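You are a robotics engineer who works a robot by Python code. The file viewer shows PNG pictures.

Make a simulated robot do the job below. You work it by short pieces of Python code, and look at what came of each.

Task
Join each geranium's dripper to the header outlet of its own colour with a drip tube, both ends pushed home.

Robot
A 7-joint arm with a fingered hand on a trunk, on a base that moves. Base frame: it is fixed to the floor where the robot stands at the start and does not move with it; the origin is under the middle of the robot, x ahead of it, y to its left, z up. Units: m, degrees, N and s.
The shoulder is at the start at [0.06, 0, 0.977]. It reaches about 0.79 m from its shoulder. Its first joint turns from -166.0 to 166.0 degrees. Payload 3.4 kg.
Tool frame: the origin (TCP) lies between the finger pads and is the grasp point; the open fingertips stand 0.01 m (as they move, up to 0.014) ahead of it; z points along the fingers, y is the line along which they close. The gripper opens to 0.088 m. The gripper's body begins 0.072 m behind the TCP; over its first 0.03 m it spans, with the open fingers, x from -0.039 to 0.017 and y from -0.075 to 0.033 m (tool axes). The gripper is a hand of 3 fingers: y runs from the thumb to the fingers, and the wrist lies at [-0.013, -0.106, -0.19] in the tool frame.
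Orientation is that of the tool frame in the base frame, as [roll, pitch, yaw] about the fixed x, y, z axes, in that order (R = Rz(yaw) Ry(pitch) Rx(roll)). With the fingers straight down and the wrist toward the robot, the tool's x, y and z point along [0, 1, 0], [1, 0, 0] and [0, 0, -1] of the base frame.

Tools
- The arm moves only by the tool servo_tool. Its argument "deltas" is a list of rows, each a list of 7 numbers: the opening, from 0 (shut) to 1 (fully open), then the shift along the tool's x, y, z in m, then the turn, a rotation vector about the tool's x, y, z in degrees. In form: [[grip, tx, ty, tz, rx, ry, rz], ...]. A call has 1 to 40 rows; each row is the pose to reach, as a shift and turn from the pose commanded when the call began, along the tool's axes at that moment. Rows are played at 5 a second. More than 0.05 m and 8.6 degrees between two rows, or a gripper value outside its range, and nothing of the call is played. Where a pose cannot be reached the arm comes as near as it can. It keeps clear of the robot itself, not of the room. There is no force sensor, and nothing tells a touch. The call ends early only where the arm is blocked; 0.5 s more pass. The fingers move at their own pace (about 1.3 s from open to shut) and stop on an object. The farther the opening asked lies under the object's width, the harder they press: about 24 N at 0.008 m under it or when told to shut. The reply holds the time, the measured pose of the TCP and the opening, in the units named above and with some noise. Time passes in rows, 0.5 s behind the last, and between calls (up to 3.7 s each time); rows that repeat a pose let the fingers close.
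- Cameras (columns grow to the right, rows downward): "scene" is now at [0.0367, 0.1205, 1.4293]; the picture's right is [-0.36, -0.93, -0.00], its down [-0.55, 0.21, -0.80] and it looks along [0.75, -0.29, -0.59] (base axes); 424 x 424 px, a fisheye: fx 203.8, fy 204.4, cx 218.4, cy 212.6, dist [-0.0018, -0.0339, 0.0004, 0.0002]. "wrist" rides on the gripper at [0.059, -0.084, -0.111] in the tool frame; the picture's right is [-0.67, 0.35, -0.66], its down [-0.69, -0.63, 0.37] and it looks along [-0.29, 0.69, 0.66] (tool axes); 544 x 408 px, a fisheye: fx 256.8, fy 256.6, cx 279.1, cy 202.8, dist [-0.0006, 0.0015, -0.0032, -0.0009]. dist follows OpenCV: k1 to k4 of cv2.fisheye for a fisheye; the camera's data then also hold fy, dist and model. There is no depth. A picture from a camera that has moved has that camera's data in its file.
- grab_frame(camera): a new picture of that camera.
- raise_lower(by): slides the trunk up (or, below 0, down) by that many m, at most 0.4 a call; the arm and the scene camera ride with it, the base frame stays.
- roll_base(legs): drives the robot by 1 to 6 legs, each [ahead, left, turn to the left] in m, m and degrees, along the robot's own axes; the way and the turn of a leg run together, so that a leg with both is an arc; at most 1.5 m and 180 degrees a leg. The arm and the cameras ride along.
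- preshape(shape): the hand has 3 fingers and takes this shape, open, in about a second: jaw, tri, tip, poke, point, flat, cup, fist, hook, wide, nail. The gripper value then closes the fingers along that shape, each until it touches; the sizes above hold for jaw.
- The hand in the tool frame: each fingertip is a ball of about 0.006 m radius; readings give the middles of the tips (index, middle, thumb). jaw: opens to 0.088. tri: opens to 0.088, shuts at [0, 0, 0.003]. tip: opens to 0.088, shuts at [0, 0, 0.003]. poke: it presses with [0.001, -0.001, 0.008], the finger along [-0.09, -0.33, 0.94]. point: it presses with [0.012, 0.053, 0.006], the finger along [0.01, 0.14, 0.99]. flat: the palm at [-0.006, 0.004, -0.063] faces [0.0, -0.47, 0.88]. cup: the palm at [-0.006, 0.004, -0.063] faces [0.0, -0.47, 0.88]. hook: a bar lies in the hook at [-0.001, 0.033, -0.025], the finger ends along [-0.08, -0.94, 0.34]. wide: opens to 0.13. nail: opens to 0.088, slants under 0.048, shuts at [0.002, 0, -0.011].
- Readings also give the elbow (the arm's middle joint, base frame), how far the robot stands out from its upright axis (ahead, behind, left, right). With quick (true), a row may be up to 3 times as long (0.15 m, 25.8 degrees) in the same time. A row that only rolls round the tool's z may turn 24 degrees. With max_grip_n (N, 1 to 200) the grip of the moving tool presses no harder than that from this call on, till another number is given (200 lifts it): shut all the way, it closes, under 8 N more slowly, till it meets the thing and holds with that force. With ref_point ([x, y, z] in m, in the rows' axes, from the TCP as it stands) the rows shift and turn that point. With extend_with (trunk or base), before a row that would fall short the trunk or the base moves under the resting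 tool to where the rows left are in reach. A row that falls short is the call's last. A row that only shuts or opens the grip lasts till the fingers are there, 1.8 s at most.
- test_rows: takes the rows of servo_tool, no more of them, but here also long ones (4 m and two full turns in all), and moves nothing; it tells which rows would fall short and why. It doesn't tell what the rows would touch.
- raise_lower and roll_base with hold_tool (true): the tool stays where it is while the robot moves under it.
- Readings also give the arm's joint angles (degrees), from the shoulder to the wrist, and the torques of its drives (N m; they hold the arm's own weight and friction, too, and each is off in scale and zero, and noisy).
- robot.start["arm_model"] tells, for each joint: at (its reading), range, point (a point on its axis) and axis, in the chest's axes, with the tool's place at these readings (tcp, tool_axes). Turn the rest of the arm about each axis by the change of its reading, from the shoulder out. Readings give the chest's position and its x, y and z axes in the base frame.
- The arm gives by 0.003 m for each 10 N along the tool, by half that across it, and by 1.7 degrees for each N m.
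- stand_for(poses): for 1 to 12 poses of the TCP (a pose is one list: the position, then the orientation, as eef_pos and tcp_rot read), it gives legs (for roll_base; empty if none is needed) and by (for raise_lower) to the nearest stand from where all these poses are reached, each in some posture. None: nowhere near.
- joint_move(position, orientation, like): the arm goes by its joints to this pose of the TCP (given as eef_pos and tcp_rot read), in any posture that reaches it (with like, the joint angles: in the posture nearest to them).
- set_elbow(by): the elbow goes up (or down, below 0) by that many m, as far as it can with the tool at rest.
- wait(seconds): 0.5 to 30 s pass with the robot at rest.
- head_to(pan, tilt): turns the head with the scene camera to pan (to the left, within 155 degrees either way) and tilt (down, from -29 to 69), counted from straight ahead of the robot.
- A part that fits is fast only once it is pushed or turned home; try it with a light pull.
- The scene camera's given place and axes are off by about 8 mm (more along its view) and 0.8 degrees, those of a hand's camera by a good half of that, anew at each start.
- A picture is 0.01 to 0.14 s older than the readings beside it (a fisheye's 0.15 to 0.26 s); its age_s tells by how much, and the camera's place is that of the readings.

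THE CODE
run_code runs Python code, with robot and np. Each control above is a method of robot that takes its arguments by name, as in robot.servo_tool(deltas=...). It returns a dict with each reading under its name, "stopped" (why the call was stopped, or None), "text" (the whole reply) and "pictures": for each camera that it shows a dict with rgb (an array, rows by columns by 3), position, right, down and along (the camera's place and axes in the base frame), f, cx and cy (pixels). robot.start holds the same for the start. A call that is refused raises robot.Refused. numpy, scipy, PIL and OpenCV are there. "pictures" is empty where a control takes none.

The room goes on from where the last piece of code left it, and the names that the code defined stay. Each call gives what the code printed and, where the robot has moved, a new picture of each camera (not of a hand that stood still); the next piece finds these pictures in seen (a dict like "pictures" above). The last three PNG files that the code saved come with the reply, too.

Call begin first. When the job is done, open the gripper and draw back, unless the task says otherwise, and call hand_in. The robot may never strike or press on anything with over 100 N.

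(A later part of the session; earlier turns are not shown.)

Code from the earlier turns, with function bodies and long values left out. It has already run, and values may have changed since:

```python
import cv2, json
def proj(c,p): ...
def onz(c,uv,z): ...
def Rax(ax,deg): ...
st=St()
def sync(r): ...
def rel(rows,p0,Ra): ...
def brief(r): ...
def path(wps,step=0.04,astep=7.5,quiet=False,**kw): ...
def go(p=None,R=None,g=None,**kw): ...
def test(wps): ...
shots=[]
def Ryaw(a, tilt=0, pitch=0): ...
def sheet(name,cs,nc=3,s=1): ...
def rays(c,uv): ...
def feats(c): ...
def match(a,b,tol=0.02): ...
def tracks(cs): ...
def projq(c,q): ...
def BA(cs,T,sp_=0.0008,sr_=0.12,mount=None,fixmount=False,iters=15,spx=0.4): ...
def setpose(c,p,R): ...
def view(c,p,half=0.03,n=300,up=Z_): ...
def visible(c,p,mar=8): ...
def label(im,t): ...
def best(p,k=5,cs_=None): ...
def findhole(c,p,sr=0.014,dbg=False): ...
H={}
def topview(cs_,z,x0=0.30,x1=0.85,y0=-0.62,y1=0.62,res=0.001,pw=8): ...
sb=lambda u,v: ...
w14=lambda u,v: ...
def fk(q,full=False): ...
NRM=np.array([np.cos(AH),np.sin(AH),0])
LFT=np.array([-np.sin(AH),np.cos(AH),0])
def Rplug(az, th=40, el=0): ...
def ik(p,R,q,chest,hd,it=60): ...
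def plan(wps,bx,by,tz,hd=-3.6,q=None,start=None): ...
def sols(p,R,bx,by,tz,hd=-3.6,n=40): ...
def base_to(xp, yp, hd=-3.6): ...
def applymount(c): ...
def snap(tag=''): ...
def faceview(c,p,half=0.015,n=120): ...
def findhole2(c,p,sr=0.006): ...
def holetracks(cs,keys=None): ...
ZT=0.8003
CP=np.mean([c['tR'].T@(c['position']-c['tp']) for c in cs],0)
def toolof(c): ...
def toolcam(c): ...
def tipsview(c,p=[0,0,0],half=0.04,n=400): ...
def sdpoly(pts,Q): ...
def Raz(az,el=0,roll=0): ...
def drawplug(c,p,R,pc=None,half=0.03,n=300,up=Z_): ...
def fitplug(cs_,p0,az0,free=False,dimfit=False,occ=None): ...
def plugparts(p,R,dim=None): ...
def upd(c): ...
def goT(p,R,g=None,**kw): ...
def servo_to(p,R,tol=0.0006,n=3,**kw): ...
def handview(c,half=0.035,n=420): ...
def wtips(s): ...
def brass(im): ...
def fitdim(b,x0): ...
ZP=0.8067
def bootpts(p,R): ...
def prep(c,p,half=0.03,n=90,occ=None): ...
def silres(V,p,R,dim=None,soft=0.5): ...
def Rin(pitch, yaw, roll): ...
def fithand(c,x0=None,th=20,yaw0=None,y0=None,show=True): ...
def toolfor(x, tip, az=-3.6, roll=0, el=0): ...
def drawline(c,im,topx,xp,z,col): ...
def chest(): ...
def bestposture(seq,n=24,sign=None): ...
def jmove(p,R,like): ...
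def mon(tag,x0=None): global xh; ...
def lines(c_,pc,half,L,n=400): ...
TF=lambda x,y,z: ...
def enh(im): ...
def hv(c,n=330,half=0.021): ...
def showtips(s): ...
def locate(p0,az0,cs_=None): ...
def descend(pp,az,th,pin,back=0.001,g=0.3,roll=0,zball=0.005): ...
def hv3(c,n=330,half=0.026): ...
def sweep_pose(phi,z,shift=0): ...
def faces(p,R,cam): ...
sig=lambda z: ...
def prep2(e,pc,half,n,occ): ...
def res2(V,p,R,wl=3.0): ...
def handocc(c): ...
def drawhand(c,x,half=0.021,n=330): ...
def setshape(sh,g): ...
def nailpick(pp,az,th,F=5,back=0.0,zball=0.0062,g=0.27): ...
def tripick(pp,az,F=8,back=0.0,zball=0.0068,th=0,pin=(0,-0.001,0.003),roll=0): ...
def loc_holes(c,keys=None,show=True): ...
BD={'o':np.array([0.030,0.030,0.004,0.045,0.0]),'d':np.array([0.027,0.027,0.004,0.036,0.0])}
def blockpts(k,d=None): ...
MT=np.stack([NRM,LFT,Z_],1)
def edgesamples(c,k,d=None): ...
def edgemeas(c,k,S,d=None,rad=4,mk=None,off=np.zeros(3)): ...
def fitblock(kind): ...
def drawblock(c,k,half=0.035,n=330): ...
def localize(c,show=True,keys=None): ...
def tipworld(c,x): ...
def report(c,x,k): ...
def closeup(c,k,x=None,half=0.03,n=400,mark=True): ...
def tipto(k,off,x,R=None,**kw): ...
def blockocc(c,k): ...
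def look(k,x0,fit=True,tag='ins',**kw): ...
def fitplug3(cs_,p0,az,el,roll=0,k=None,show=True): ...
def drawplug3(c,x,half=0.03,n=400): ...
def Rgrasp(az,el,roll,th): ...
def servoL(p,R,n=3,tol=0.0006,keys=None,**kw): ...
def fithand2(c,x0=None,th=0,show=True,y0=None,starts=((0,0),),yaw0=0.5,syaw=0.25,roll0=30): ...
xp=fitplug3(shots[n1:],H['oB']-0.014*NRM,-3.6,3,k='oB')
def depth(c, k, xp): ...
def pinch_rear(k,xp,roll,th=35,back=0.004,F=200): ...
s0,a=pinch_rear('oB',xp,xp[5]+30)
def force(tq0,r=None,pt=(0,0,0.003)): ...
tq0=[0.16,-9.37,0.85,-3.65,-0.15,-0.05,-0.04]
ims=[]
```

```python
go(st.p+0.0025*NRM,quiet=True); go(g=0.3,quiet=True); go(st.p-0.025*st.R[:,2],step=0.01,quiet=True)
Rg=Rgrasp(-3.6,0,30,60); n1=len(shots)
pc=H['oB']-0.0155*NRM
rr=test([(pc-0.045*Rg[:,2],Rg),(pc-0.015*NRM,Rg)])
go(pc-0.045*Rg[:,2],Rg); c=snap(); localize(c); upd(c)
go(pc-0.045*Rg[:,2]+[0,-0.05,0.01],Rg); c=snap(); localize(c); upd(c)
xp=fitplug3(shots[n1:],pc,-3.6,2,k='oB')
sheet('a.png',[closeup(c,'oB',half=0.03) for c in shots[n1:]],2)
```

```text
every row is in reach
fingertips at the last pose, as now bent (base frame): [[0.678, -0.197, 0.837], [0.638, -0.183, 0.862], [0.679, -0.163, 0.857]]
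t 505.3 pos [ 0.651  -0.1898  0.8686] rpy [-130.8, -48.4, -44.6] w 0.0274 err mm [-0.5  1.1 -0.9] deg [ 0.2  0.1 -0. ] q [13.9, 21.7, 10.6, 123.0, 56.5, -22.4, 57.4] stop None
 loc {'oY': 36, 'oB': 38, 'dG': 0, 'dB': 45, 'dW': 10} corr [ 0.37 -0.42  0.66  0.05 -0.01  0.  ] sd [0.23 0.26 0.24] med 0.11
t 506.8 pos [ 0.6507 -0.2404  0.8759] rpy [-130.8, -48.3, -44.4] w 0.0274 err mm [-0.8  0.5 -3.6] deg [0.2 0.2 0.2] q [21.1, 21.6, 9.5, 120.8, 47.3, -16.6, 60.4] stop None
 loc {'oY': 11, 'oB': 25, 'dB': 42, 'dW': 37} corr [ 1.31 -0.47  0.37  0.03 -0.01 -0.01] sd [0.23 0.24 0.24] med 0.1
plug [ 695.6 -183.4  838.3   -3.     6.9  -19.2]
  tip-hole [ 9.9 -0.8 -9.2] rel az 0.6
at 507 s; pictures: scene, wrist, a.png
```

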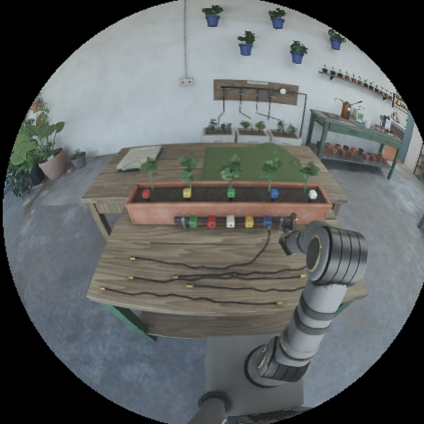

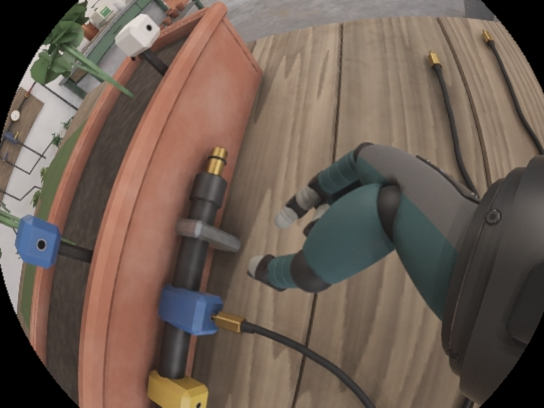

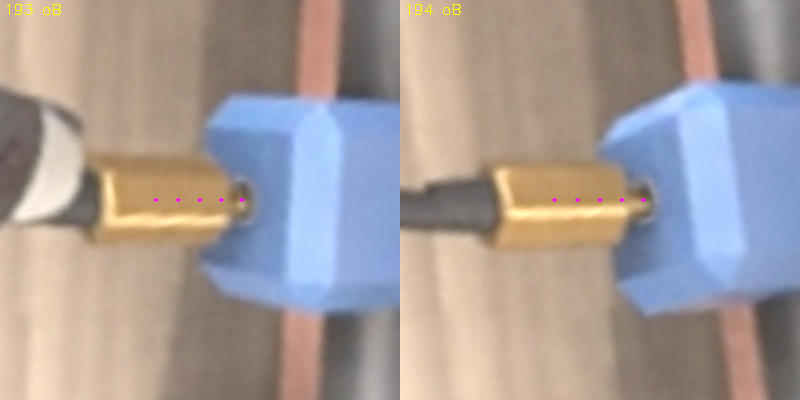

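```python
def blockocc(c,k):
    occ=np.full((408,544),255,np.uint8)
    front=(c['position']-H[k])@NRM<0
    if front and k[1]!='Y' and k[1]!='R': return occ
    W=H[k]+blockpts(k,BD[k[0]]+[0.001,0.001,0,0,-0.0007])@MT.T
    cv2.fillConvexPoly(occ,cv2.convexHull((proj(c,W)*16).astype(np.int32)),0,8,4); return occ
xp=np.r_[(H['oB']+MT@np.array([5.6-21,0,-1.2])/1e3)*1e3,-4.5,2,0]
Rg=Rgrasp(-3.6,0,10,60); pg=H['oB']+MT@np.array([5.6-31-5,-0.3,-1.2])/1e3-Rg@np.array([0,-0.0007,0.0025])
go(pg-0.03*Rg[:,2]+[0,0,0.015],Rg,quiet=True); servoL(pg+[0,0,0.015],Rg,n=1); s0=servoL(pg,Rg,n=3,step=0.005)
go(g=0.15,quiet=True); path([(st.p,st.R,0.0)]*3,quiet=True); a=snap('grip'); localize(a,False); showtips(a); tq0=st.last['joint torques']
ims=[closeup(s0,'oB',half=0.035),closeup(a,'oB',half=0.035)]
for i in range(7):
    go(st.p+0.0025*NRM,step=0.002,quiet=True); c=snap('push'); localize(c,False); F=force(tq0)[0]; dp=depth(c,'oB',xp)
    print('  depth',dp.round(1),'moved',((toolof(c)[0]-toolof(a)[0])@MT*1e3).round(1),'F',F.round(1),(c['tips'][[0,2]]*1e3).round(1).tolist()); ims.append(closeup(c,'oB',half=0.035))
    if F[0]>30: break
sheet('a.png',ims[:2]+ims[-4:],3)
```

```text
servo err [ 0.9 -0.6  0.1] [ 0.02 -0.03 -0.33]
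  servo err [0.  1.4 1.2] [-0.06 -0.    0.09]
  servo err [-0.  -0.2 -0.1] [-0.05 -0.09  0.14]
grip w 0.0001 tool [[3.5, -9.2, -4.3], [-6.8, -2.0, -48.4], [-4.5, 7.7, -3.1]] wz [56.5, 68.1, 46.1]
  depth [ 9.7  0.7 -0.6] moved [ 3.1 -0.5 -0.8] F [-2.1  2.4  2.4] [[4.1, -12.2, -4.7], [-3.0, 9.5, -5.0]]
  depth [12.9  0.5 -0.4] moved [ 5.2 -1.1  0.2] F [-2.   2.4  2.3] [[4.2, -12.4, -3.2], [-5.7, 6.8, -2.3]]
  depth [-0.3  1.3 -0.7] moved [ 7.1 -1.6 -0.2] F [-1.7  2.3  2.2] [[3.3, -4.0, 1.2], [-5.9, 1.4, 0.9]]
  depth [-0.2  1.  -0.6] moved [10.1 -1.2 -0.4] F [-1.8  2.5  2.4] [[3.3, -4.0, 1.2], [-5.9, 1.4, 0.9]]
  depth [-0.7  0.7 -0.5] moved [12.  -0.8 -0.5] F [-2.   2.9  2.5] [[3.3, -4.0, 1.2], [-5.9, 1.4, 0.9]]
  depth [-9.5  0.2 -0.2] moved [14.7 -1.2 -0.2] F [-2.2  2.5  2.7] [[3.3, -4.1, 1.1], [-6.7, 0.9, 0.9]]
  depth [-9.3  0.3 -0.2] moved [17.5 -1.  -0.8] F [-2.5  2.6  2.9] [[3.3, -4.1, 1.1], [-6.7, 0.9, 0.9]]
at 535 s; pictures: scene, wrist, a.png
```

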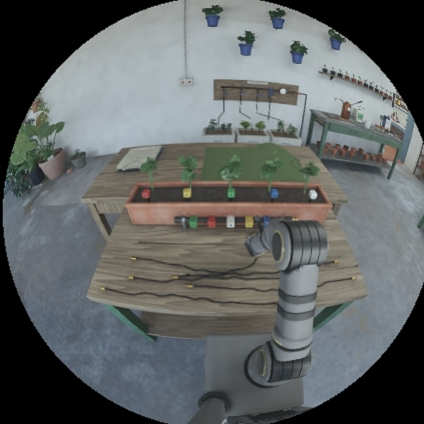

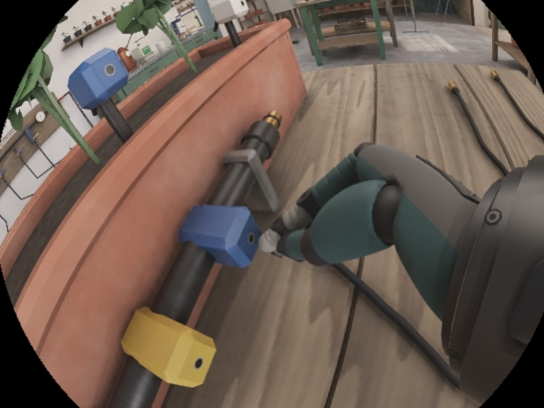

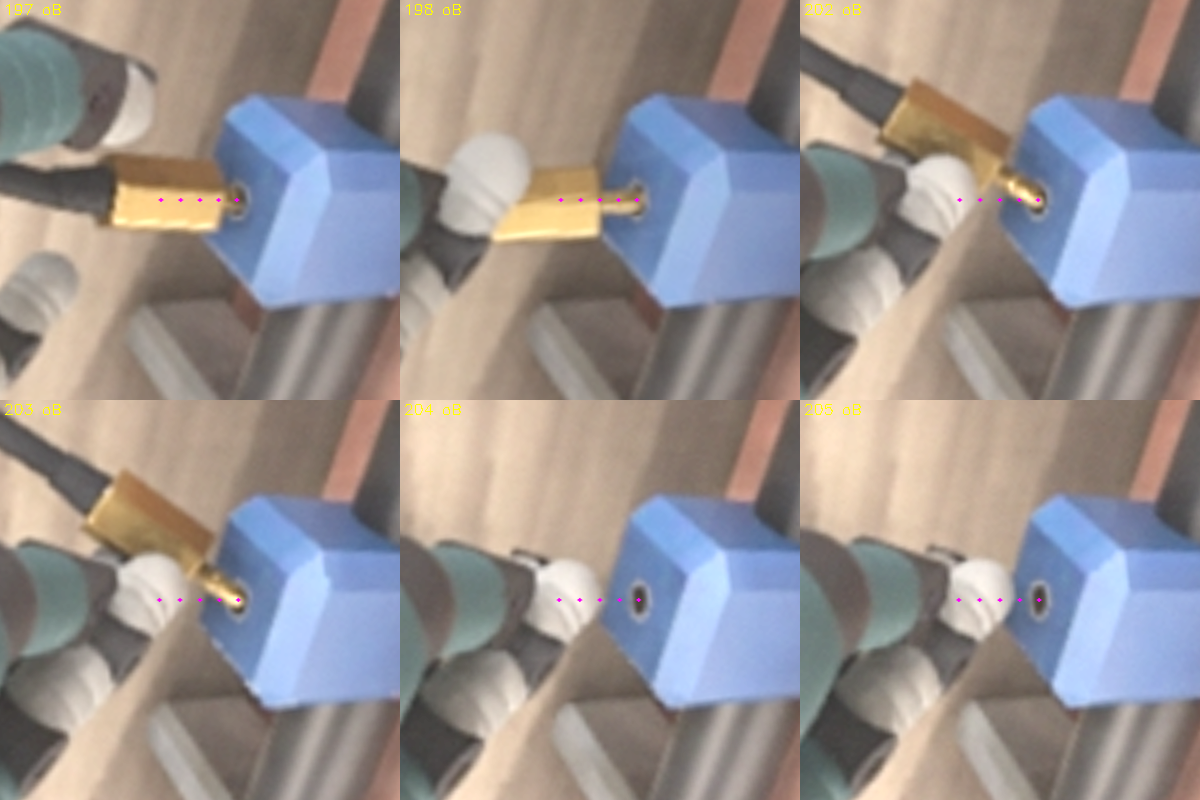

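```python
go(st.p-0.03*NRM+[0,0,0.03],g=0.3,quiet=True)
go([0.60,-0.18,0.90],Rplug(-3.6,20)); setshape('nail',0.27); c2=snap(); localize(c2); upd(c2)
sc=robot.grab_frame(camera='scene')['pictures']['scene']
sheet('a.png',[view(c2,[0.66,-0.18,0.807],0.08,500)[0]],1)
```

```text
t 539.5 pos [ 0.6018 -0.1788  0.8969] rpy [-180.0, -19.9, -3.7] w 0.0273 err mm [ 1.8  1.2 -3.1] deg [ 0.   0.1 -0.1] q [4.5, 18.5, 11.9, 109.3, 123.4, -54.4, -40.8] stop None
 loc {'oR': 0, 'oW': 0, 'oY': 46, 'oB': 35, 'dY': 2, 'dB': 33, 'dW': 11} corr [-0.58  0.69 -0.7   0.01  0.02  0.  ] sd [0.23 0.24 0.24] med 0.08
at 543 s; pictures: scene, wrist, a.png
```

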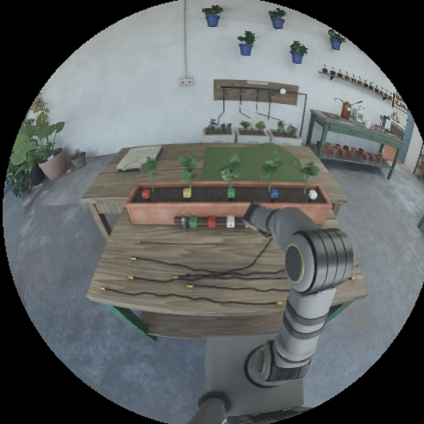

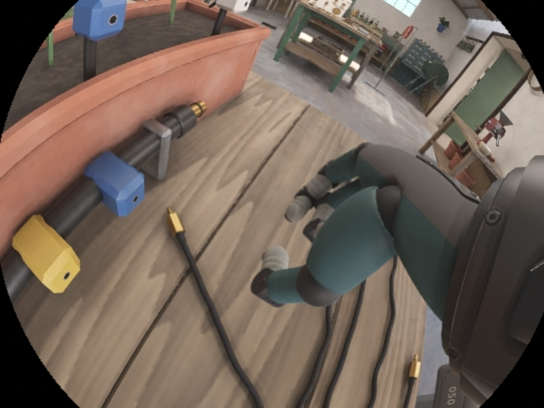

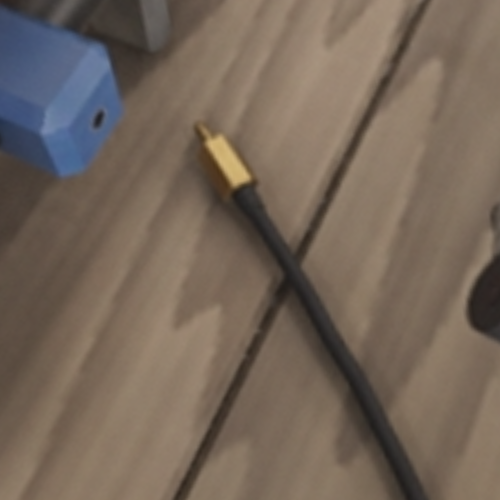

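```python
ti=view(c2,[0.66,-0.18,0.807],0.08,500)[2]
A_,B_=onz(c2,ti(322,320),0.8035),onz(c2,ti(362,395),0.8035); pl=onz(c2,ti(226,166),ZP); print(A_,B_,pl)
def tubegrab(pt,az,th=10,gclose=0.03):
    pt=np.r_[pt[:2],ZP]
    descend(pt,az,th,[0.002,0,-0.0115],back=0,g=0.22,zball=0.0062)
    path([(st.p,st.R,0.0)]*2,max_grip_n=4,quiet=True); a=snap('grip'); showtips(a)
    go(st.p+[0,0,0.008],step=0.004,quiet=True); b=snap('lift'); showtips(b); return b
azt=np.degrees(np.arctan2(*(A_-B_)[1::-1])); print(azt)
b=tubegrab((A_+B_)/2,azt)
if b['w']>0.0005 or True:
    go(st.p-0.06*NRM+[0,-0.01,0.0],step=0.01); b2=snap('drag'); showtips(b2)
sheet('a.png',[hv(b,400,0.04),hv(b2,400,0.04)],2)
```

```text
[ 0.6306 -0.1677  0.8035] [ 0.6115 -0.15    0.8035] [ 0.6791 -0.2058  0.8067]
-42.83233446934652
  servo err [-0.7  0.8  0.3] [-0.03  0.13 -0.02] read [-0.9  0.2 -0.8]
  servo err [ 1.2 -0.8 -0.1] [-0.07 -0.29 -0.11] read [ 0.1  0.9 -1.3]
down w 0.0202 tool [[1.8, 16.5, -11.6], [-7.2, -3.1, -39.5], [3.0, -16.1, -11.4]] wz [5.1, 31.0, 5.1]
   lag [-0.3  0.7 -1.2] dtorque [ 0.6  1.4 -0.2  0.8  0.1  0.1 -0. ]
grip w 0.0017 tool [[3.2, 5.0, -9.9], [-7.0, -3.1, -41.9], [2.4, -9.9, -12.4]] wz [3.9, 33.7, 6.2]
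lift w 0.0012 tool [[3.2, 5.0, -9.9], [-7.0, -2.7, -44.6], [1.4, -10.4, -10.9]] wz [11.5, 43.9, 12.2]
t 554.5 pos [ 0.5605 -0.1642  0.8029] rpy [-180.0, -9.9, -42.5] w 0.0012 err mm [ 0.4  1.2 -2.3] deg [0.1 0.1 0.1] q [2.1, 41.4, 12.0, 91.7, 140.6, -76.9, -19.2] stop None
drag w 0.0012 tool [[3.2, 5.0, -9.9], [-7.0, -2.7, -44.6], [1.4, -10.4, -10.9]] wz [13.1, 45.5, 13.8]
at 555 s; pictures: scene, wrist, a.png
```

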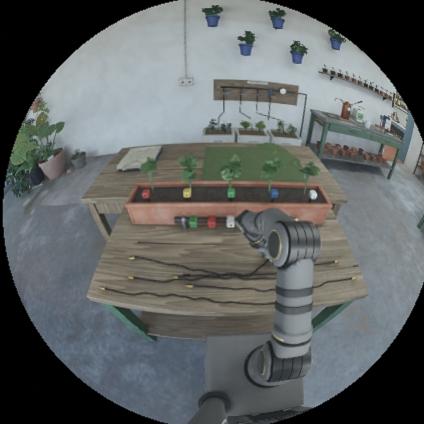

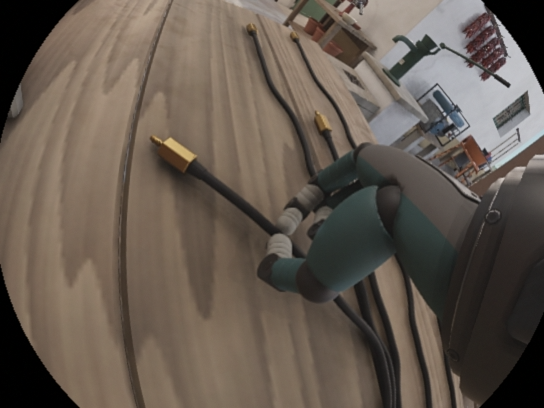

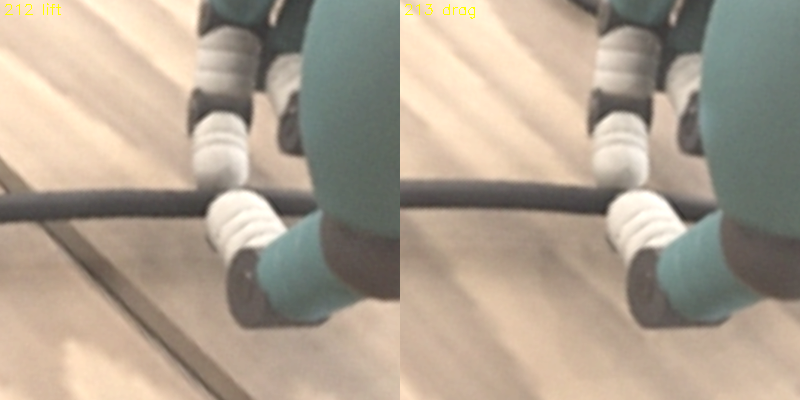

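```python
pl=onz(b2,(177,154),ZP)
go(st.p-[0,0,0.006],quiet=True); go(g=0.27,max_grip_n=200,quiet=True); go(st.p+[0,0,0.04],quiet=True)
pp,azp=locate(pl,-42)
def descend(pp,az,th,pin,back=0.001,g=0.3,roll=0,zball=0.005):
    Rg=Rgrasp(az,0,roll,th); pg=pp-back*Raz(az)[:,0]-Rg@np.array(pin)
    go(pg+[0,0,0.025],Rg,g,quiet=True); upd(snap())
    servo_to(pg+[0,0,0.009],Rg,n=2,tol=0.0008); q0_=np.array(st.last['joint torques'])
    tgt=pg.copy(); tgt[2]+=ZT+zball-pp[2]
    goT(tgt,Rg,step=0.003,quiet=True); s=snap('down'); showtips(s); print('   lag',((toolof(s)[0]-tgt)*1e3).round(1),'F',force(q0_)[0].round(1))
    return s
s0=descend(pp,azp,12,[0.002,0,-0.0115],back=0.002,g=0.22,roll=10,zball=0.0072); seq=[s0]
path([(st.p,st.R,0.0)]*3,max_grip_n=8,quiet=True); a=snap('grip'); showtips(a); seq.append(a)
for dz in (0.004,0.02,0.025):
    go(st.p+[0,0,dz],step=0.005,quiet=True); b=snap('lift'); showtips(b); seq.append(b)
robot.wait(seconds=5); b=snap('wait'); showtips(b); seq.append(b)
sheet('a.png',[hv(s,400) for s in seq],3)
```

```text
plug [ 610.4 -232.7  806.7  -54.7]
  servo err [-0.1  1.3  0.8] [-0.11 -0.13  0.27] read [ 1.   3.7 -0.6]
  servo err [ 0.   0.6 -0.7] [-0.1  -0.14 -0.19] read [ 0.7  1.1 -1.2]
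down w 0.019 tool [[1.5, 14.9, -10.7], [-7.2, -3.4, -39.0], [1.6, -17.3, -10.9]] wz [6.5, 35.1, 12.3]
   lag [-1.  -0.7  2.8] F [ 0.6  1.8 -4.3]
grip w 0.0073 tool [[3.4, 7.7, -9.7], [-6.8, -2.0, -48.8], [1.9, -12.4, -12.8]] wz [6.3, 43.5, 12.5]
lift w 0.006 tool [[3.4, 7.7, -9.7], [-7.3, -1.8, -46.1], [1.9, -11.9, -10.6]] wz [7.7, 42.2, 11.7]
lift w 0.0057 tool [[3.4, 7.7, -9.7], [-7.3, -1.8, -46.1], [1.9, -11.9, -10.6]] wz [27.0, 61.4, 31.0]
lift w 0.0057 tool [[3.4, 7.7, -9.7], [-7.3, -1.8, -46.1], [1.9, -11.9, -10.6]] wz [54.7, 89.2, 58.5]
wait w 0.0057 tool [[3.4, 7.7, -9.7], [-7.3, -1.8, -46.1], [1.9, -11.9, -10.6]] wz [54.7, 89.2, 58.5]
at 576 s; pictures: scene, wrist, a.png
```

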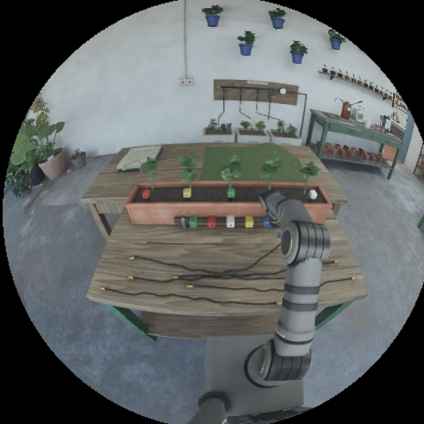

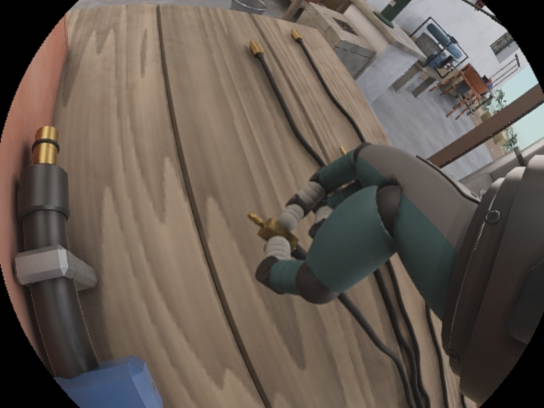

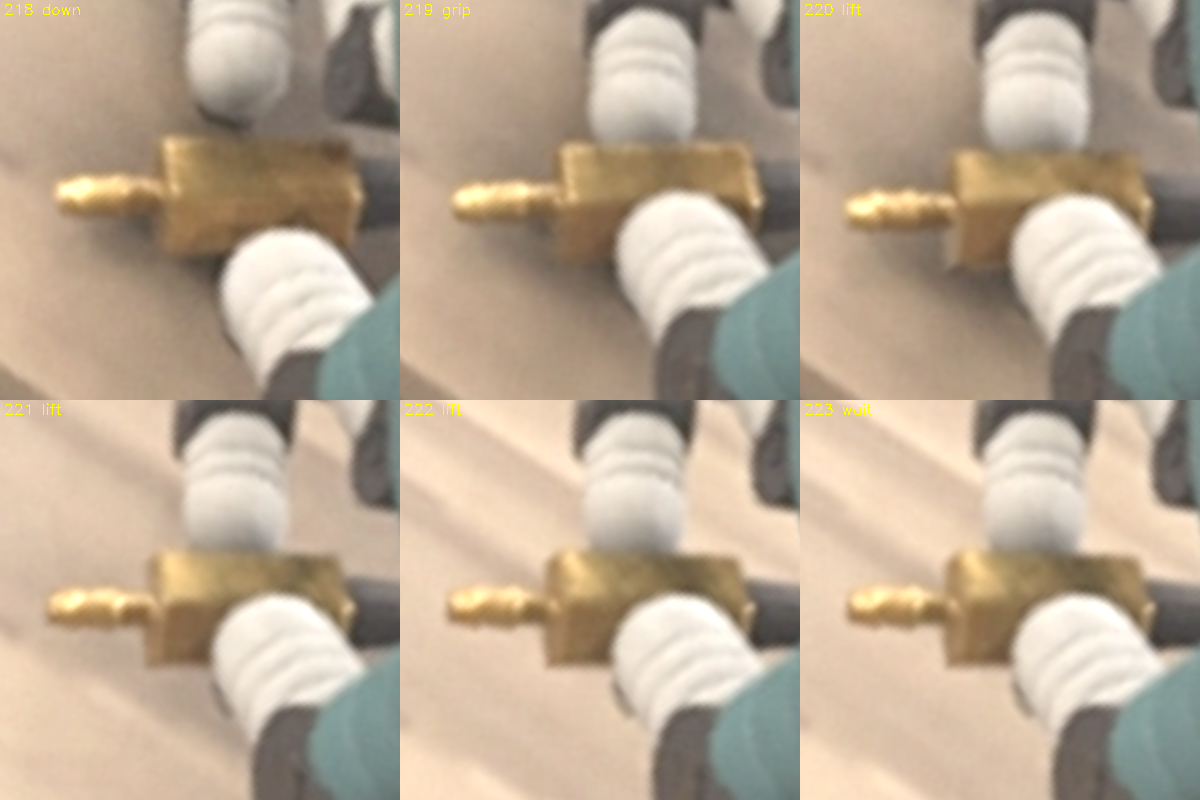

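```python
kw=dict(yaw0=-1,syaw=0.6,roll0=50)
xs=[fithand2(s,th=12,**kw) for s in (seq[1],seq[3],seq[5])]; xr=xs[-1]
p,RI=toolfor(xr,H['oB']-0.05*NRM,roll=10)
goT(p,RI,step=0.012,astep=4); c1,xr,d=look('oB',xr,**kw)
p,RI=toolfor(xr,H['oB']-0.015*NRM,roll=10)
goT(p,RI,step=0.01,astep=4); c2,x2_,d=look('oB',xr,**kw)
sheet('a.png',[drawhand(seq[1],xs[0],n=400),drawhand(seq[5],xs[2],n=400),drawhand(c1,xr,n=400),drawhand(c2,x2_,n=400),closeup(c2,'oB'),hv(c2,400)],3)
```

```text
219 c [ 2.2 -2.3 -8.9] pitch,yaw,roll [ 9.9 -0.6 49.2] tip [22.9 -2.5 -5.2] mid [  2.6  -2.4 -11.2] cost [32.7]
 221 c [ 2.2 -2.1 -6.6] pitch,yaw,roll [ 6.8 -0.5 53.9] tip [23.  -2.2 -4.1] mid [  2.6  -2.1 -10.2] cost [43.5]
 223 c [ 2.1 -2.1 -6.5] pitch,yaw,roll [ 5.7 -0.6 53.7] tip [23.  -2.3 -4.4] mid [  2.6  -2.1 -10.2] cost [48.6]
t 578.7 pos [ 0.6354 -0.1774  0.8424] rpy [-169.7, -5.3, -5.1] w 0.0057 err mm [ 0.6  2.  -2.6] deg [0.1 0.2 0. ] q [13.0, 37.0, 19.0, 87.7, 135.3, -62.1, -60.9] stop None
 loc {'oW': 0, 'oY': 65, 'oB': 53, 'dY': 6, 'dG': 5} corr [ 1.35  0.78 -0.01 -0.05  0.    0.06] sd [0.18 0.18 0.19] med 0.1
 224 c [ 2.2 -2.1 -6.6] pitch,yaw,roll [ 4.3 -0.4 58.1] tip [23.1 -2.2 -5. ] mid [  2.6  -2.1 -10.2] cost [43.8]
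 tip-hole (ax,left,up) [-48.7   1.2   0.2] plug az,el [-0.5  1.1]
   w 0.0057 tips [[3.4, 7.7, -9.7], [-7.3, -1.8, -46.1], [1.9, -11.9, -10.6]] tq [-0.33, -10.91, 0.97, -4.18, -0.28, -0.06, 0.01]
t 580.4 pos [ 0.6685 -0.1812  0.8423] rpy [-169.8, -4.2, -4.7] w 0.0053 err mm [ 0.3  1.8 -2.9] deg [ 0.1  0.2 -0.1] q [11.7, 45.2, 19.2, 74.1, 135.3, -67.5, -65.6] stop None
 loc {'oY': 63, 'oB': 56, 'dY': 1, 'dG': 33} corr [-0.2   1.3  -0.07 -0.02  0.05  0.06] sd [0.13 0.11 0.1 ] med 0.1
 225 c [ 2.1 -2.3 -6.5] pitch,yaw,roll [-5.9 -0.8 51. ] tip [23.  -2.6 -8.7] mid [  3.   -2.3 -10.7] cost [40.1]
 tip-hole (ax,left,up) [-14.6  -1.    3.3] plug az,el [-1.5 10.3]
   w 0.0053 tips [[3.4, 7.7, -9.7], [-7.3, -1.8, -46.1], [2.6, -12.3, -11.7]] tq [-0.18, -12.32, 1.08, -4.18, -0.3, -0.03, 0.0]
at 581 s; pictures: scene, wrist, a.png
```

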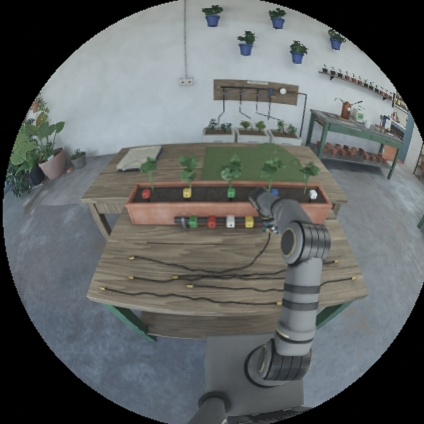

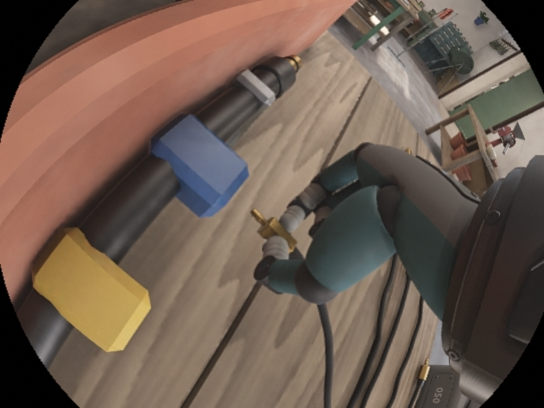

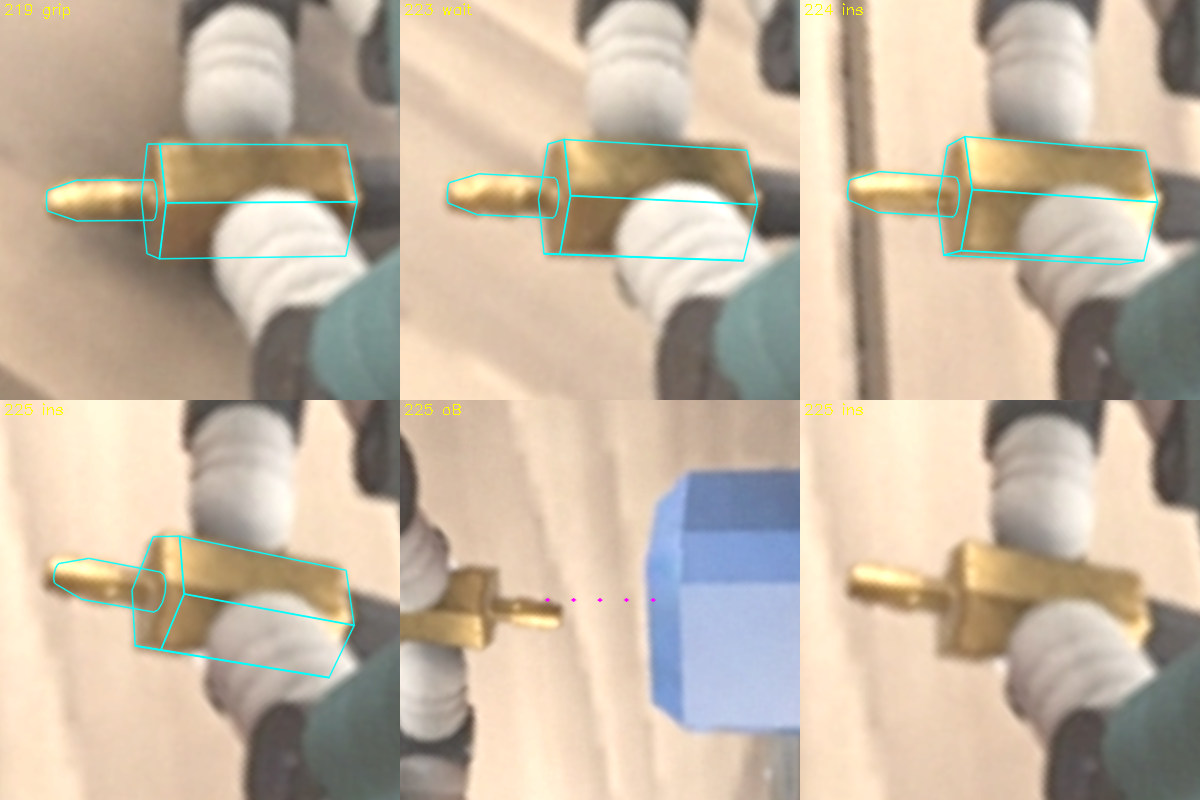

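```python
kw2=dict(yaw0=0,syaw=15,roll0=50,starts=((0,0),(8,7),(-8,-7)))
for s in (seq[0],seq[1],seq[3],seq[5],c1,c2):
    pt,Rt=toolof(s); x_=fithand2(s,xs[-1] if s is not seq[0] else xs[0],**kw2)
    a_=Rt@Rin(*x_[3:])[:,0]; print('     world az,el',np.degrees([np.arctan2(a_[1],a_[0]),np.arcsin(a_[2])]).round(1),'z',round((pt+Rt@x_[:3]/1e3)[2]-ZT,4))
sheet('a.png',[drawhand(c2,x_,n=400),hv(c2,400),hv(c1,400)],3)
```

```text
218 c [ 1.5 -1.2 -8.2] pitch,yaw,roll [16.1  6.2 51. ] tip [21.6  1.1 -2.4] mid [  1.6  -1.2 -10.8] cost [59.0, 59.0, 59.0]
     world az,el [-60.2  -5. ] z 0.0069
 219 c [ 2.1 -2.3 -8.9] pitch,yaw,roll [17.4  5.6 49.4] tip [22.1 -0.3 -2.6] mid [  2.6  -2.4 -11.2] cost [26.5, 26.7, 26.5]
     world az,el [-59.4  -6.2] z 0.007
 221 c [ 2.1 -2.1 -6.5] pitch,yaw,roll [16.8  8.  55.1] tip [22.   0.8 -0.5] mid [  2.6  -2.1 -10.2] cost [33.8, 33.8, 33.8]
     world az,el [-61.8  -5.8] z 0.0254
 223 c [ 2.2 -2.1 -6.6] pitch,yaw,roll [15.5  7.3 54.1] tip [22.2  0.6 -1. ] mid [  2.6  -2.1 -10.2] cost [41.6, 41.6, 41.6]
     world az,el [-61.4  -4.8] z 0.053
 224 c [ 2.1 -2.1 -6.5] pitch,yaw,roll [11.8  6.4 59.4] tip [22.5  0.3 -2.3] mid [  2.6  -2.1 -10.2] cost [38.5, 38.5, 38.5]
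     world az,el [-9.6 -7.3] z 0.0494
 225 c [ 2.2 -2.3 -6.6] pitch,yaw,roll [10.4 13.2 52.5] tip [22.3  2.5 -2.9] mid [  3.   -2.3 -10.7] cost [29.0, 28.9, 29.0]
     world az,el [-16.2  -8.1] z 0.0493
at 581 s; pictures: a.png
```

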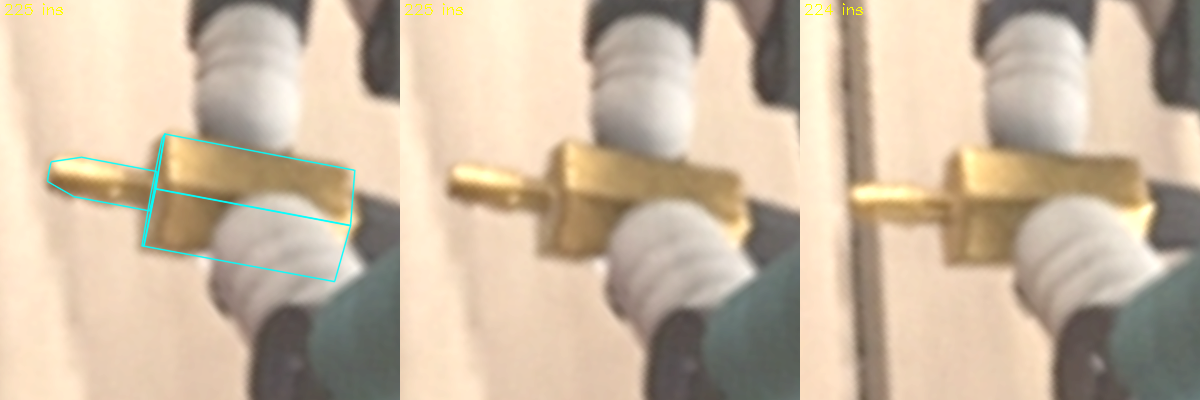

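```python
def debias(x,deg=7.0):
    x=x.copy(); a=Rin(*x[3:])[:,0]; v=CP-x[:3]/1e3; v/=np.linalg.norm(v); a=Rax(np.cross(a,v),deg)@a
    x[4]=np.degrees(np.arcsin(a[1])); x[3]=np.degrees(np.arctan2(a[2],a[0])); return x
def fitfree(c,x0,roll0=52,y0=None):
    x0=np.array(x0,float); x=fithand2(c,debias(x0,-7),show=False,yaw0=x0[4]+5,syaw=5,roll0=roll0,y0=y0); x=debias(x)
    print(' ',c['id'],'c',x[:3].round(1),'pitch,yaw,roll',x[3:].round(1)); return x
def look(k,x0,fit=True,tag='ins',**kw):
    c=snap(tag); localize(c,False); upd(c); c['occ']=blockocc(c,k)
    x=fitfree(c,x0,**kw) if fit else x0
    d=report(c,x,k); F=force(st.tq0)[0] if getattr(st,'tq0',None) else np.zeros(3)
    print('   w',c['w'],'tips',(c['tips'][[0,2]]*1e3).round(1).tolist(),'F',F.round(1))
    return c,x,d
xr=debias(x_); st.tq0=None; report(c2,xr,'oB')
p,RI=toolfor(xr,H['oB']-0.009*NRM,roll=10,el=2)
goT(p,RI,step=0.005,astep=3,quiet=True); c3,xr,d=look('oB',xr)
tipto('oB',[-5,0,0],xr,RI,step=0.003); c4,xr,d=look('oB',xr); st.tq0=st.last['joint torques']
tipto('oB',[-2.5,0,0],xr,RI,step=0.003); c5,x5,d=look('oB',xr)
sheet('a.png',[drawhand(c4,xr,n=400),closeup(c4,'oB'),closeup(c5,'oB')],3)
```

```text
tip-hole (ax,left,up) [-14.5  -3.7  -1.2] plug az,el [-9.  -2.1]
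  226 c [ 2.2 -2.3 -6.4] pitch,yaw,roll [ 2.9  7.5 52.5]
 tip-hole (ax,left,up) [-9.6  0.5  0.4] plug az,el [0.8 4.4]
   w 0.0053 tips [[3.4, 7.7, -9.7], [2.6, -12.3, -11.7]] F [0. 0. 0.]
  227 c [ 2.2 -2.3 -6.4] pitch,yaw,roll [ 2.8  7.7 52.1]
 tip-hole (ax,left,up) [-4.3 -0.7  0.8] plug az,el [0.7 4.2]
   w 0.0053 tips [[3.4, 7.7, -9.7], [2.6, -12.3, -11.7]] F [0. 0. 0.]
  228 c [ 2.2 -2.3 -6.4] pitch,yaw,roll [ 2.4  7.3 52.2]
 tip-hole (ax,left,up) [-2.7  0.3 -0.7] plug az,el [0.9 4.3]
   w 0.0053 tips [[3.4, 7.7, -9.7], [2.6, -12.3, -11.7]] F [-0.3  0.1  0.7]
at 585 s; pictures: scene, wrist, a.png
```

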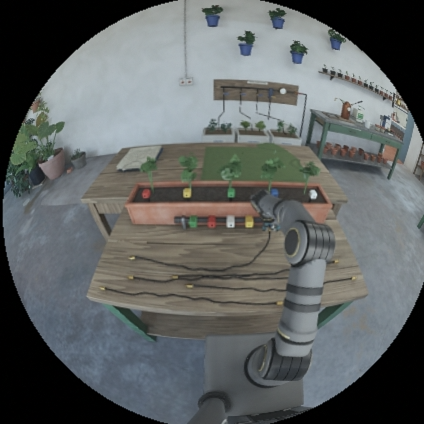

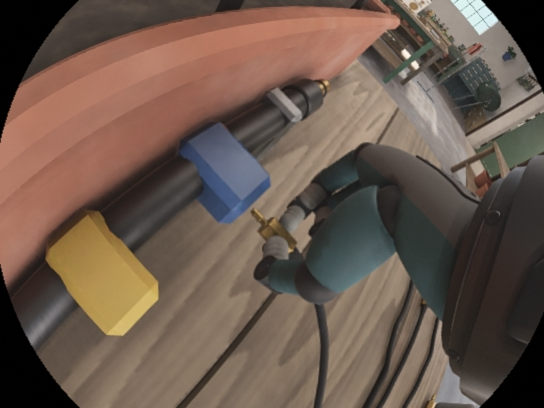

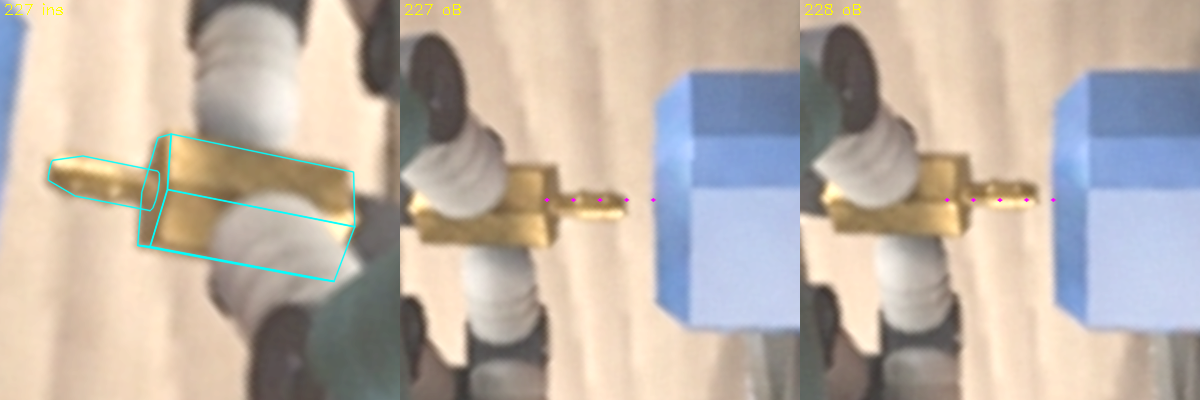

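```python
def step(v,**kw): go(st.p+MT@np.array(v)/1e3,quiet=True,step=0.004,**kw)
ims=[]; xr=x5
step([1.5,-0.15,0.35]); c,x_,d=look('oB',xr); ims.append(closeup(c,'oB',n=300))
for i in range(5):
    step([1.8,0,0]); c,x_,d=look('oB',xr); ims.append(closeup(c,'oB',n=300)); print('   rigid',end=''); report(c,xr,'oB')
    if c['w']<0.003 or force(st.tq0)[0][0]>7: break
sheet('a.png',ims,3)
```

```text
229 c [ 1.6 -2.1 -6.1] pitch,yaw,roll [ 2.7  5.5 53.4]
 tip-hole (ax,left,up) [-2.1  1.1 -0.3] plug az,el [2.7 4.3]
   w 0.0053 tips [[3.4, 7.7, -9.7], [2.4, -11.9, -11.7]] F [-0.1 -0.   0.2]
  230 c [ 1.6 -2.1 -6.2] pitch,yaw,roll [ 1.1  5.  54. ]
 tip-hole (ax,left,up) [0.1 0.6 0.9] plug az,el [3. 6.]
   w 0.0053 tips [[3.4, 7.7, -9.7], [2.4, -11.9, -11.7]] F [-0.1  0.   0.3]
   rigid tip-hole (ax,left,up) [0.7 0.1 0.6] plug az,el [1.  4.3]
  231 c [ 1.6 -2.1 -6.3] pitch,yaw,roll [ 2.   7.9 52.4]
 tip-hole (ax,left,up) [ 0.9 -0.2  0.1] plug az,el [0.3 4.6]
   w 0.0053 tips [[3.4, 7.7, -9.7], [2.4, -11.9, -11.7]] F [0.5 0.6 0.6]
   rigid tip-hole (ax,left,up) [1.4 0.3 0.2] plug az,el [1.  4.3]
  232 c [ 0.9 -2.1 -6.3] pitch,yaw,roll [ 2.   5.  54.6]
 tip-hole (ax,left,up) [1.8 0.1 0.7] plug az,el [3.2 5.1]
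   w 0.0057 tips [[3.4, 7.7, -9.7], [2.4, -11.9, -11.7]] F [1.8 0.6 0.6]
   rigid tip-hole (ax,left,up) [ 3.  -0.4  0.7] plug az,el [1.  4.3]
  233 c [ 0.4 -2.3 -6.6] pitch,yaw,roll [ 3.8  5.  54.6]
 tip-hole (ax,left,up) [2.7 0.2 1. ] plug az,el [3.5 3.4]
   w 0.0053 tips [[3.4, 7.7, -9.7], [0.8, -12.3, -10.6]] F [3.7 0.9 0.5]
   rigid tip-hole (ax,left,up) [ 4.4 -0.5  1.4] plug az,el [1.  4.3]
  234 c [-0.9 -2.3 -6.4] pitch,yaw,roll [ 6.1  6.3 58.2]
 tip-hole (ax,left,up) [ 3.6 -0.5 -0.6] plug az,el [2.7 0.8]
   w 0.0054 tips [[3.4, 7.7, -9.7], [0.8, -12.3, -10.6]] F [4.  0.7 0.6]
   rigid tip-hole (ax,left,up) [ 6.6 -0.6  1. ] plug az,el [1.1 4.2]
at 592 s; pictures: scene, wrist, a.png
```

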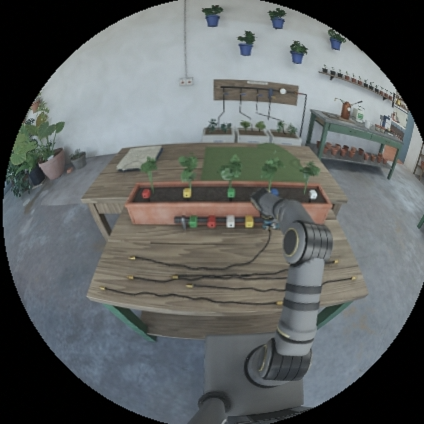

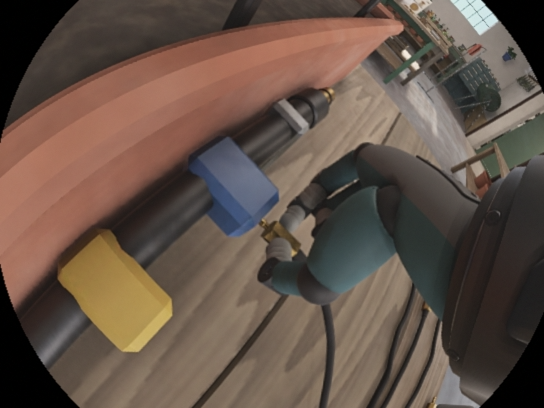

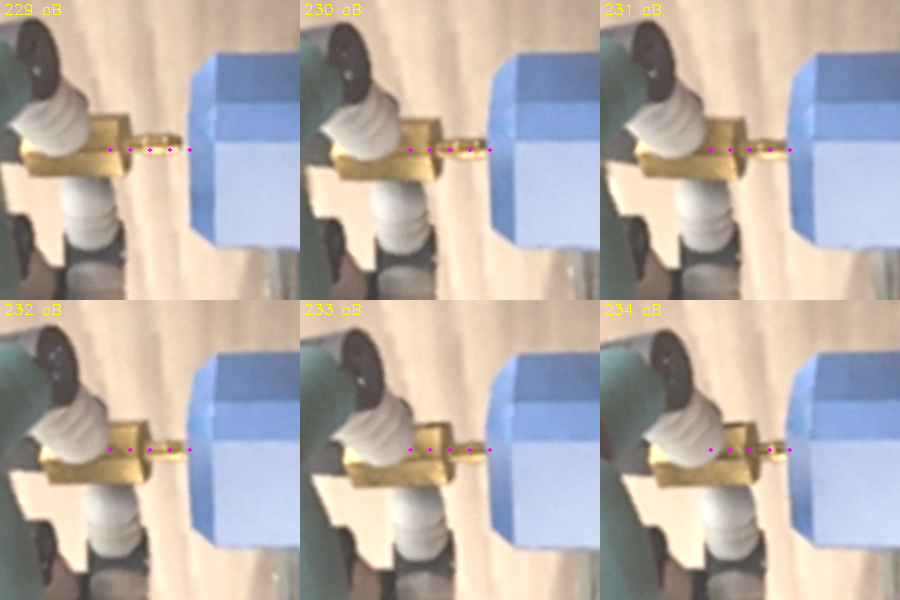

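```python
ims=[]; xr=x_
path([(st.p,st.R,0.0)]*2,max_grip_n=14,quiet=True)
for i in range(6):
    step([2,0,0]); c,x_,d=look('oB',xr); xr=x_; ims.append(closeup(c,'oB',n=300)); print('    depth',depth(c,'oB',np.r_[0,0,0,-3.6,0,0]).round(1))
    if c['w']<0.003 or force(st.tq0)[0][0]>16 or x_[0]<-4 or d[0]>10.5: break
sheet('a.png',ims,3)
```

```text
235 c [-0.9 -2.6 -6.7] pitch,yaw,roll [ 6.6  6.  61.7]
 tip-hole (ax,left,up) [ 4.5 -0.2 -0. ] plug az,el [2.8 0.5]
   w 0.0042 tips [[3.3, 6.2, -9.9], [2.2, -11.5, -10.5]] F [6.9 0.9 0.1]
    depth [ 4.8 -0.6  0.3]
  236 c [-1.3 -2.8 -7.2] pitch,yaw,roll [ 7.8  6.4 61.3]
 tip-hole (ax,left,up) [ 5.3 -0.1  0.1] plug az,el [ 2.7 -0.9]
   w 0.0042 tips [[3.3, 6.2, -9.9], [1.3, -11.9, -11.1]] F [ 9.5  1.8 -0.1]
    depth [ 5.4 -0.6  0.4]
  237 c [-3.3 -2.4 -6.7] pitch,yaw,roll [10.8  7.5 62.9]
 tip-hole (ax,left,up) [ 4.9 -1.5 -2.7] plug az,el [ 2.1 -4. ]
   w 0.0045 tips [[3.8, 7.1, -10.6], [1.3, -11.9, -11.1]] F [11.   1.4 -0.8]
    depth [ 5.8 -0.6  0.4]
  238 c [-4.1 -2.7 -7.4] pitch,yaw,roll [12.6  5.9 59.8]
 tip-hole (ax,left,up) [ 5.2 -0.6 -2.6] plug az,el [ 3.9 -5.5]
   w 0.0045 tips [[3.8, 7.1, -10.6], [1.6, -12.6, -12.3]] F [12.2  1.7  0.3]
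    depth [ 5.8 -0.7  0.4]
at 597 s; pictures: scene, wrist, a.png
```

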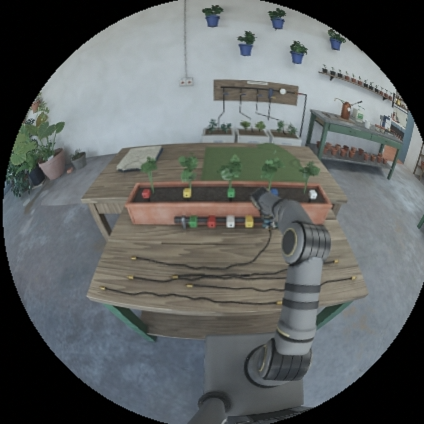

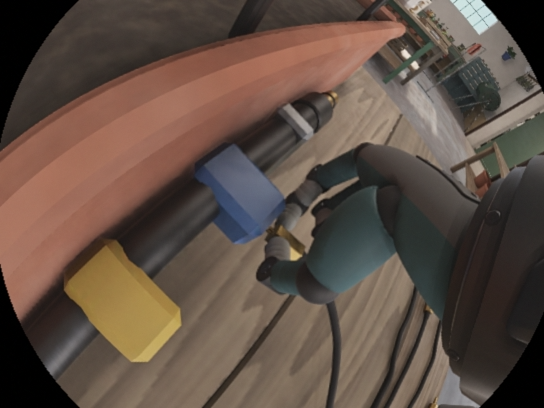

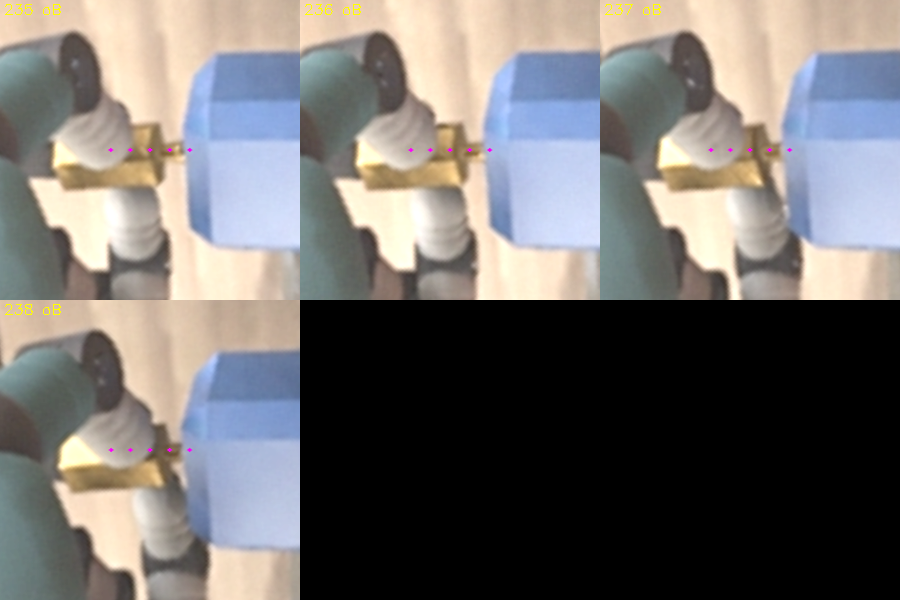

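```python
def brass(im):
    f=im.astype(np.float32); R,G,B=f[...,0],f[...,1],f[...,2]
    b=(0.35*R+0.65*G-B)/(0.5*(R+G)+8); h=(G-B)/np.maximum(R-B,1)
    return b*np.clip((h-0.30)/0.12,0,1)*np.clip((1.15-h)/0.15,0,1)
step([-3,0,0]); go(g=0.27,max_grip_n=200,quiet=True); go(st.p-0.025*st.R[:,2]-0.006*NRM,step=0.01,quiet=True)
def survey(k,d0=5.6,roll=0):
    n1=len(shots)
    for p,R in ((H[k]-0.055*NRM+0.02*LFT+[0,0,0.03],Rplug(-3.6,22)),(H[k]-0.05*NRM-0.07*LFT+[0,0,0.035],Rplug(-3.6,20))):
        go(p,R,quiet=True); c=snap(); localize(c,False); upd(c)
    xp=fitplug3(shots[n1:],H[k]+(d0-21)/1e3*NRM,-3.6,1,k=k)
    return xp,shots[n1:]
xp,sv=survey('oB'); setshape('tip',0.25)
sheet('a.png',[closeup(c,'oB',mark=False) for c in sv]+[drawplug3(c,xp) for c in sv],4)
```

```text
plug [ 690.8 -182.6  848.5   -3.5    1.3   10.7]
  tip-hole [ 5.2 -0.5 -1. ] rel az 0.1
at 606 s; pictures: scene, wrist, a.png
```

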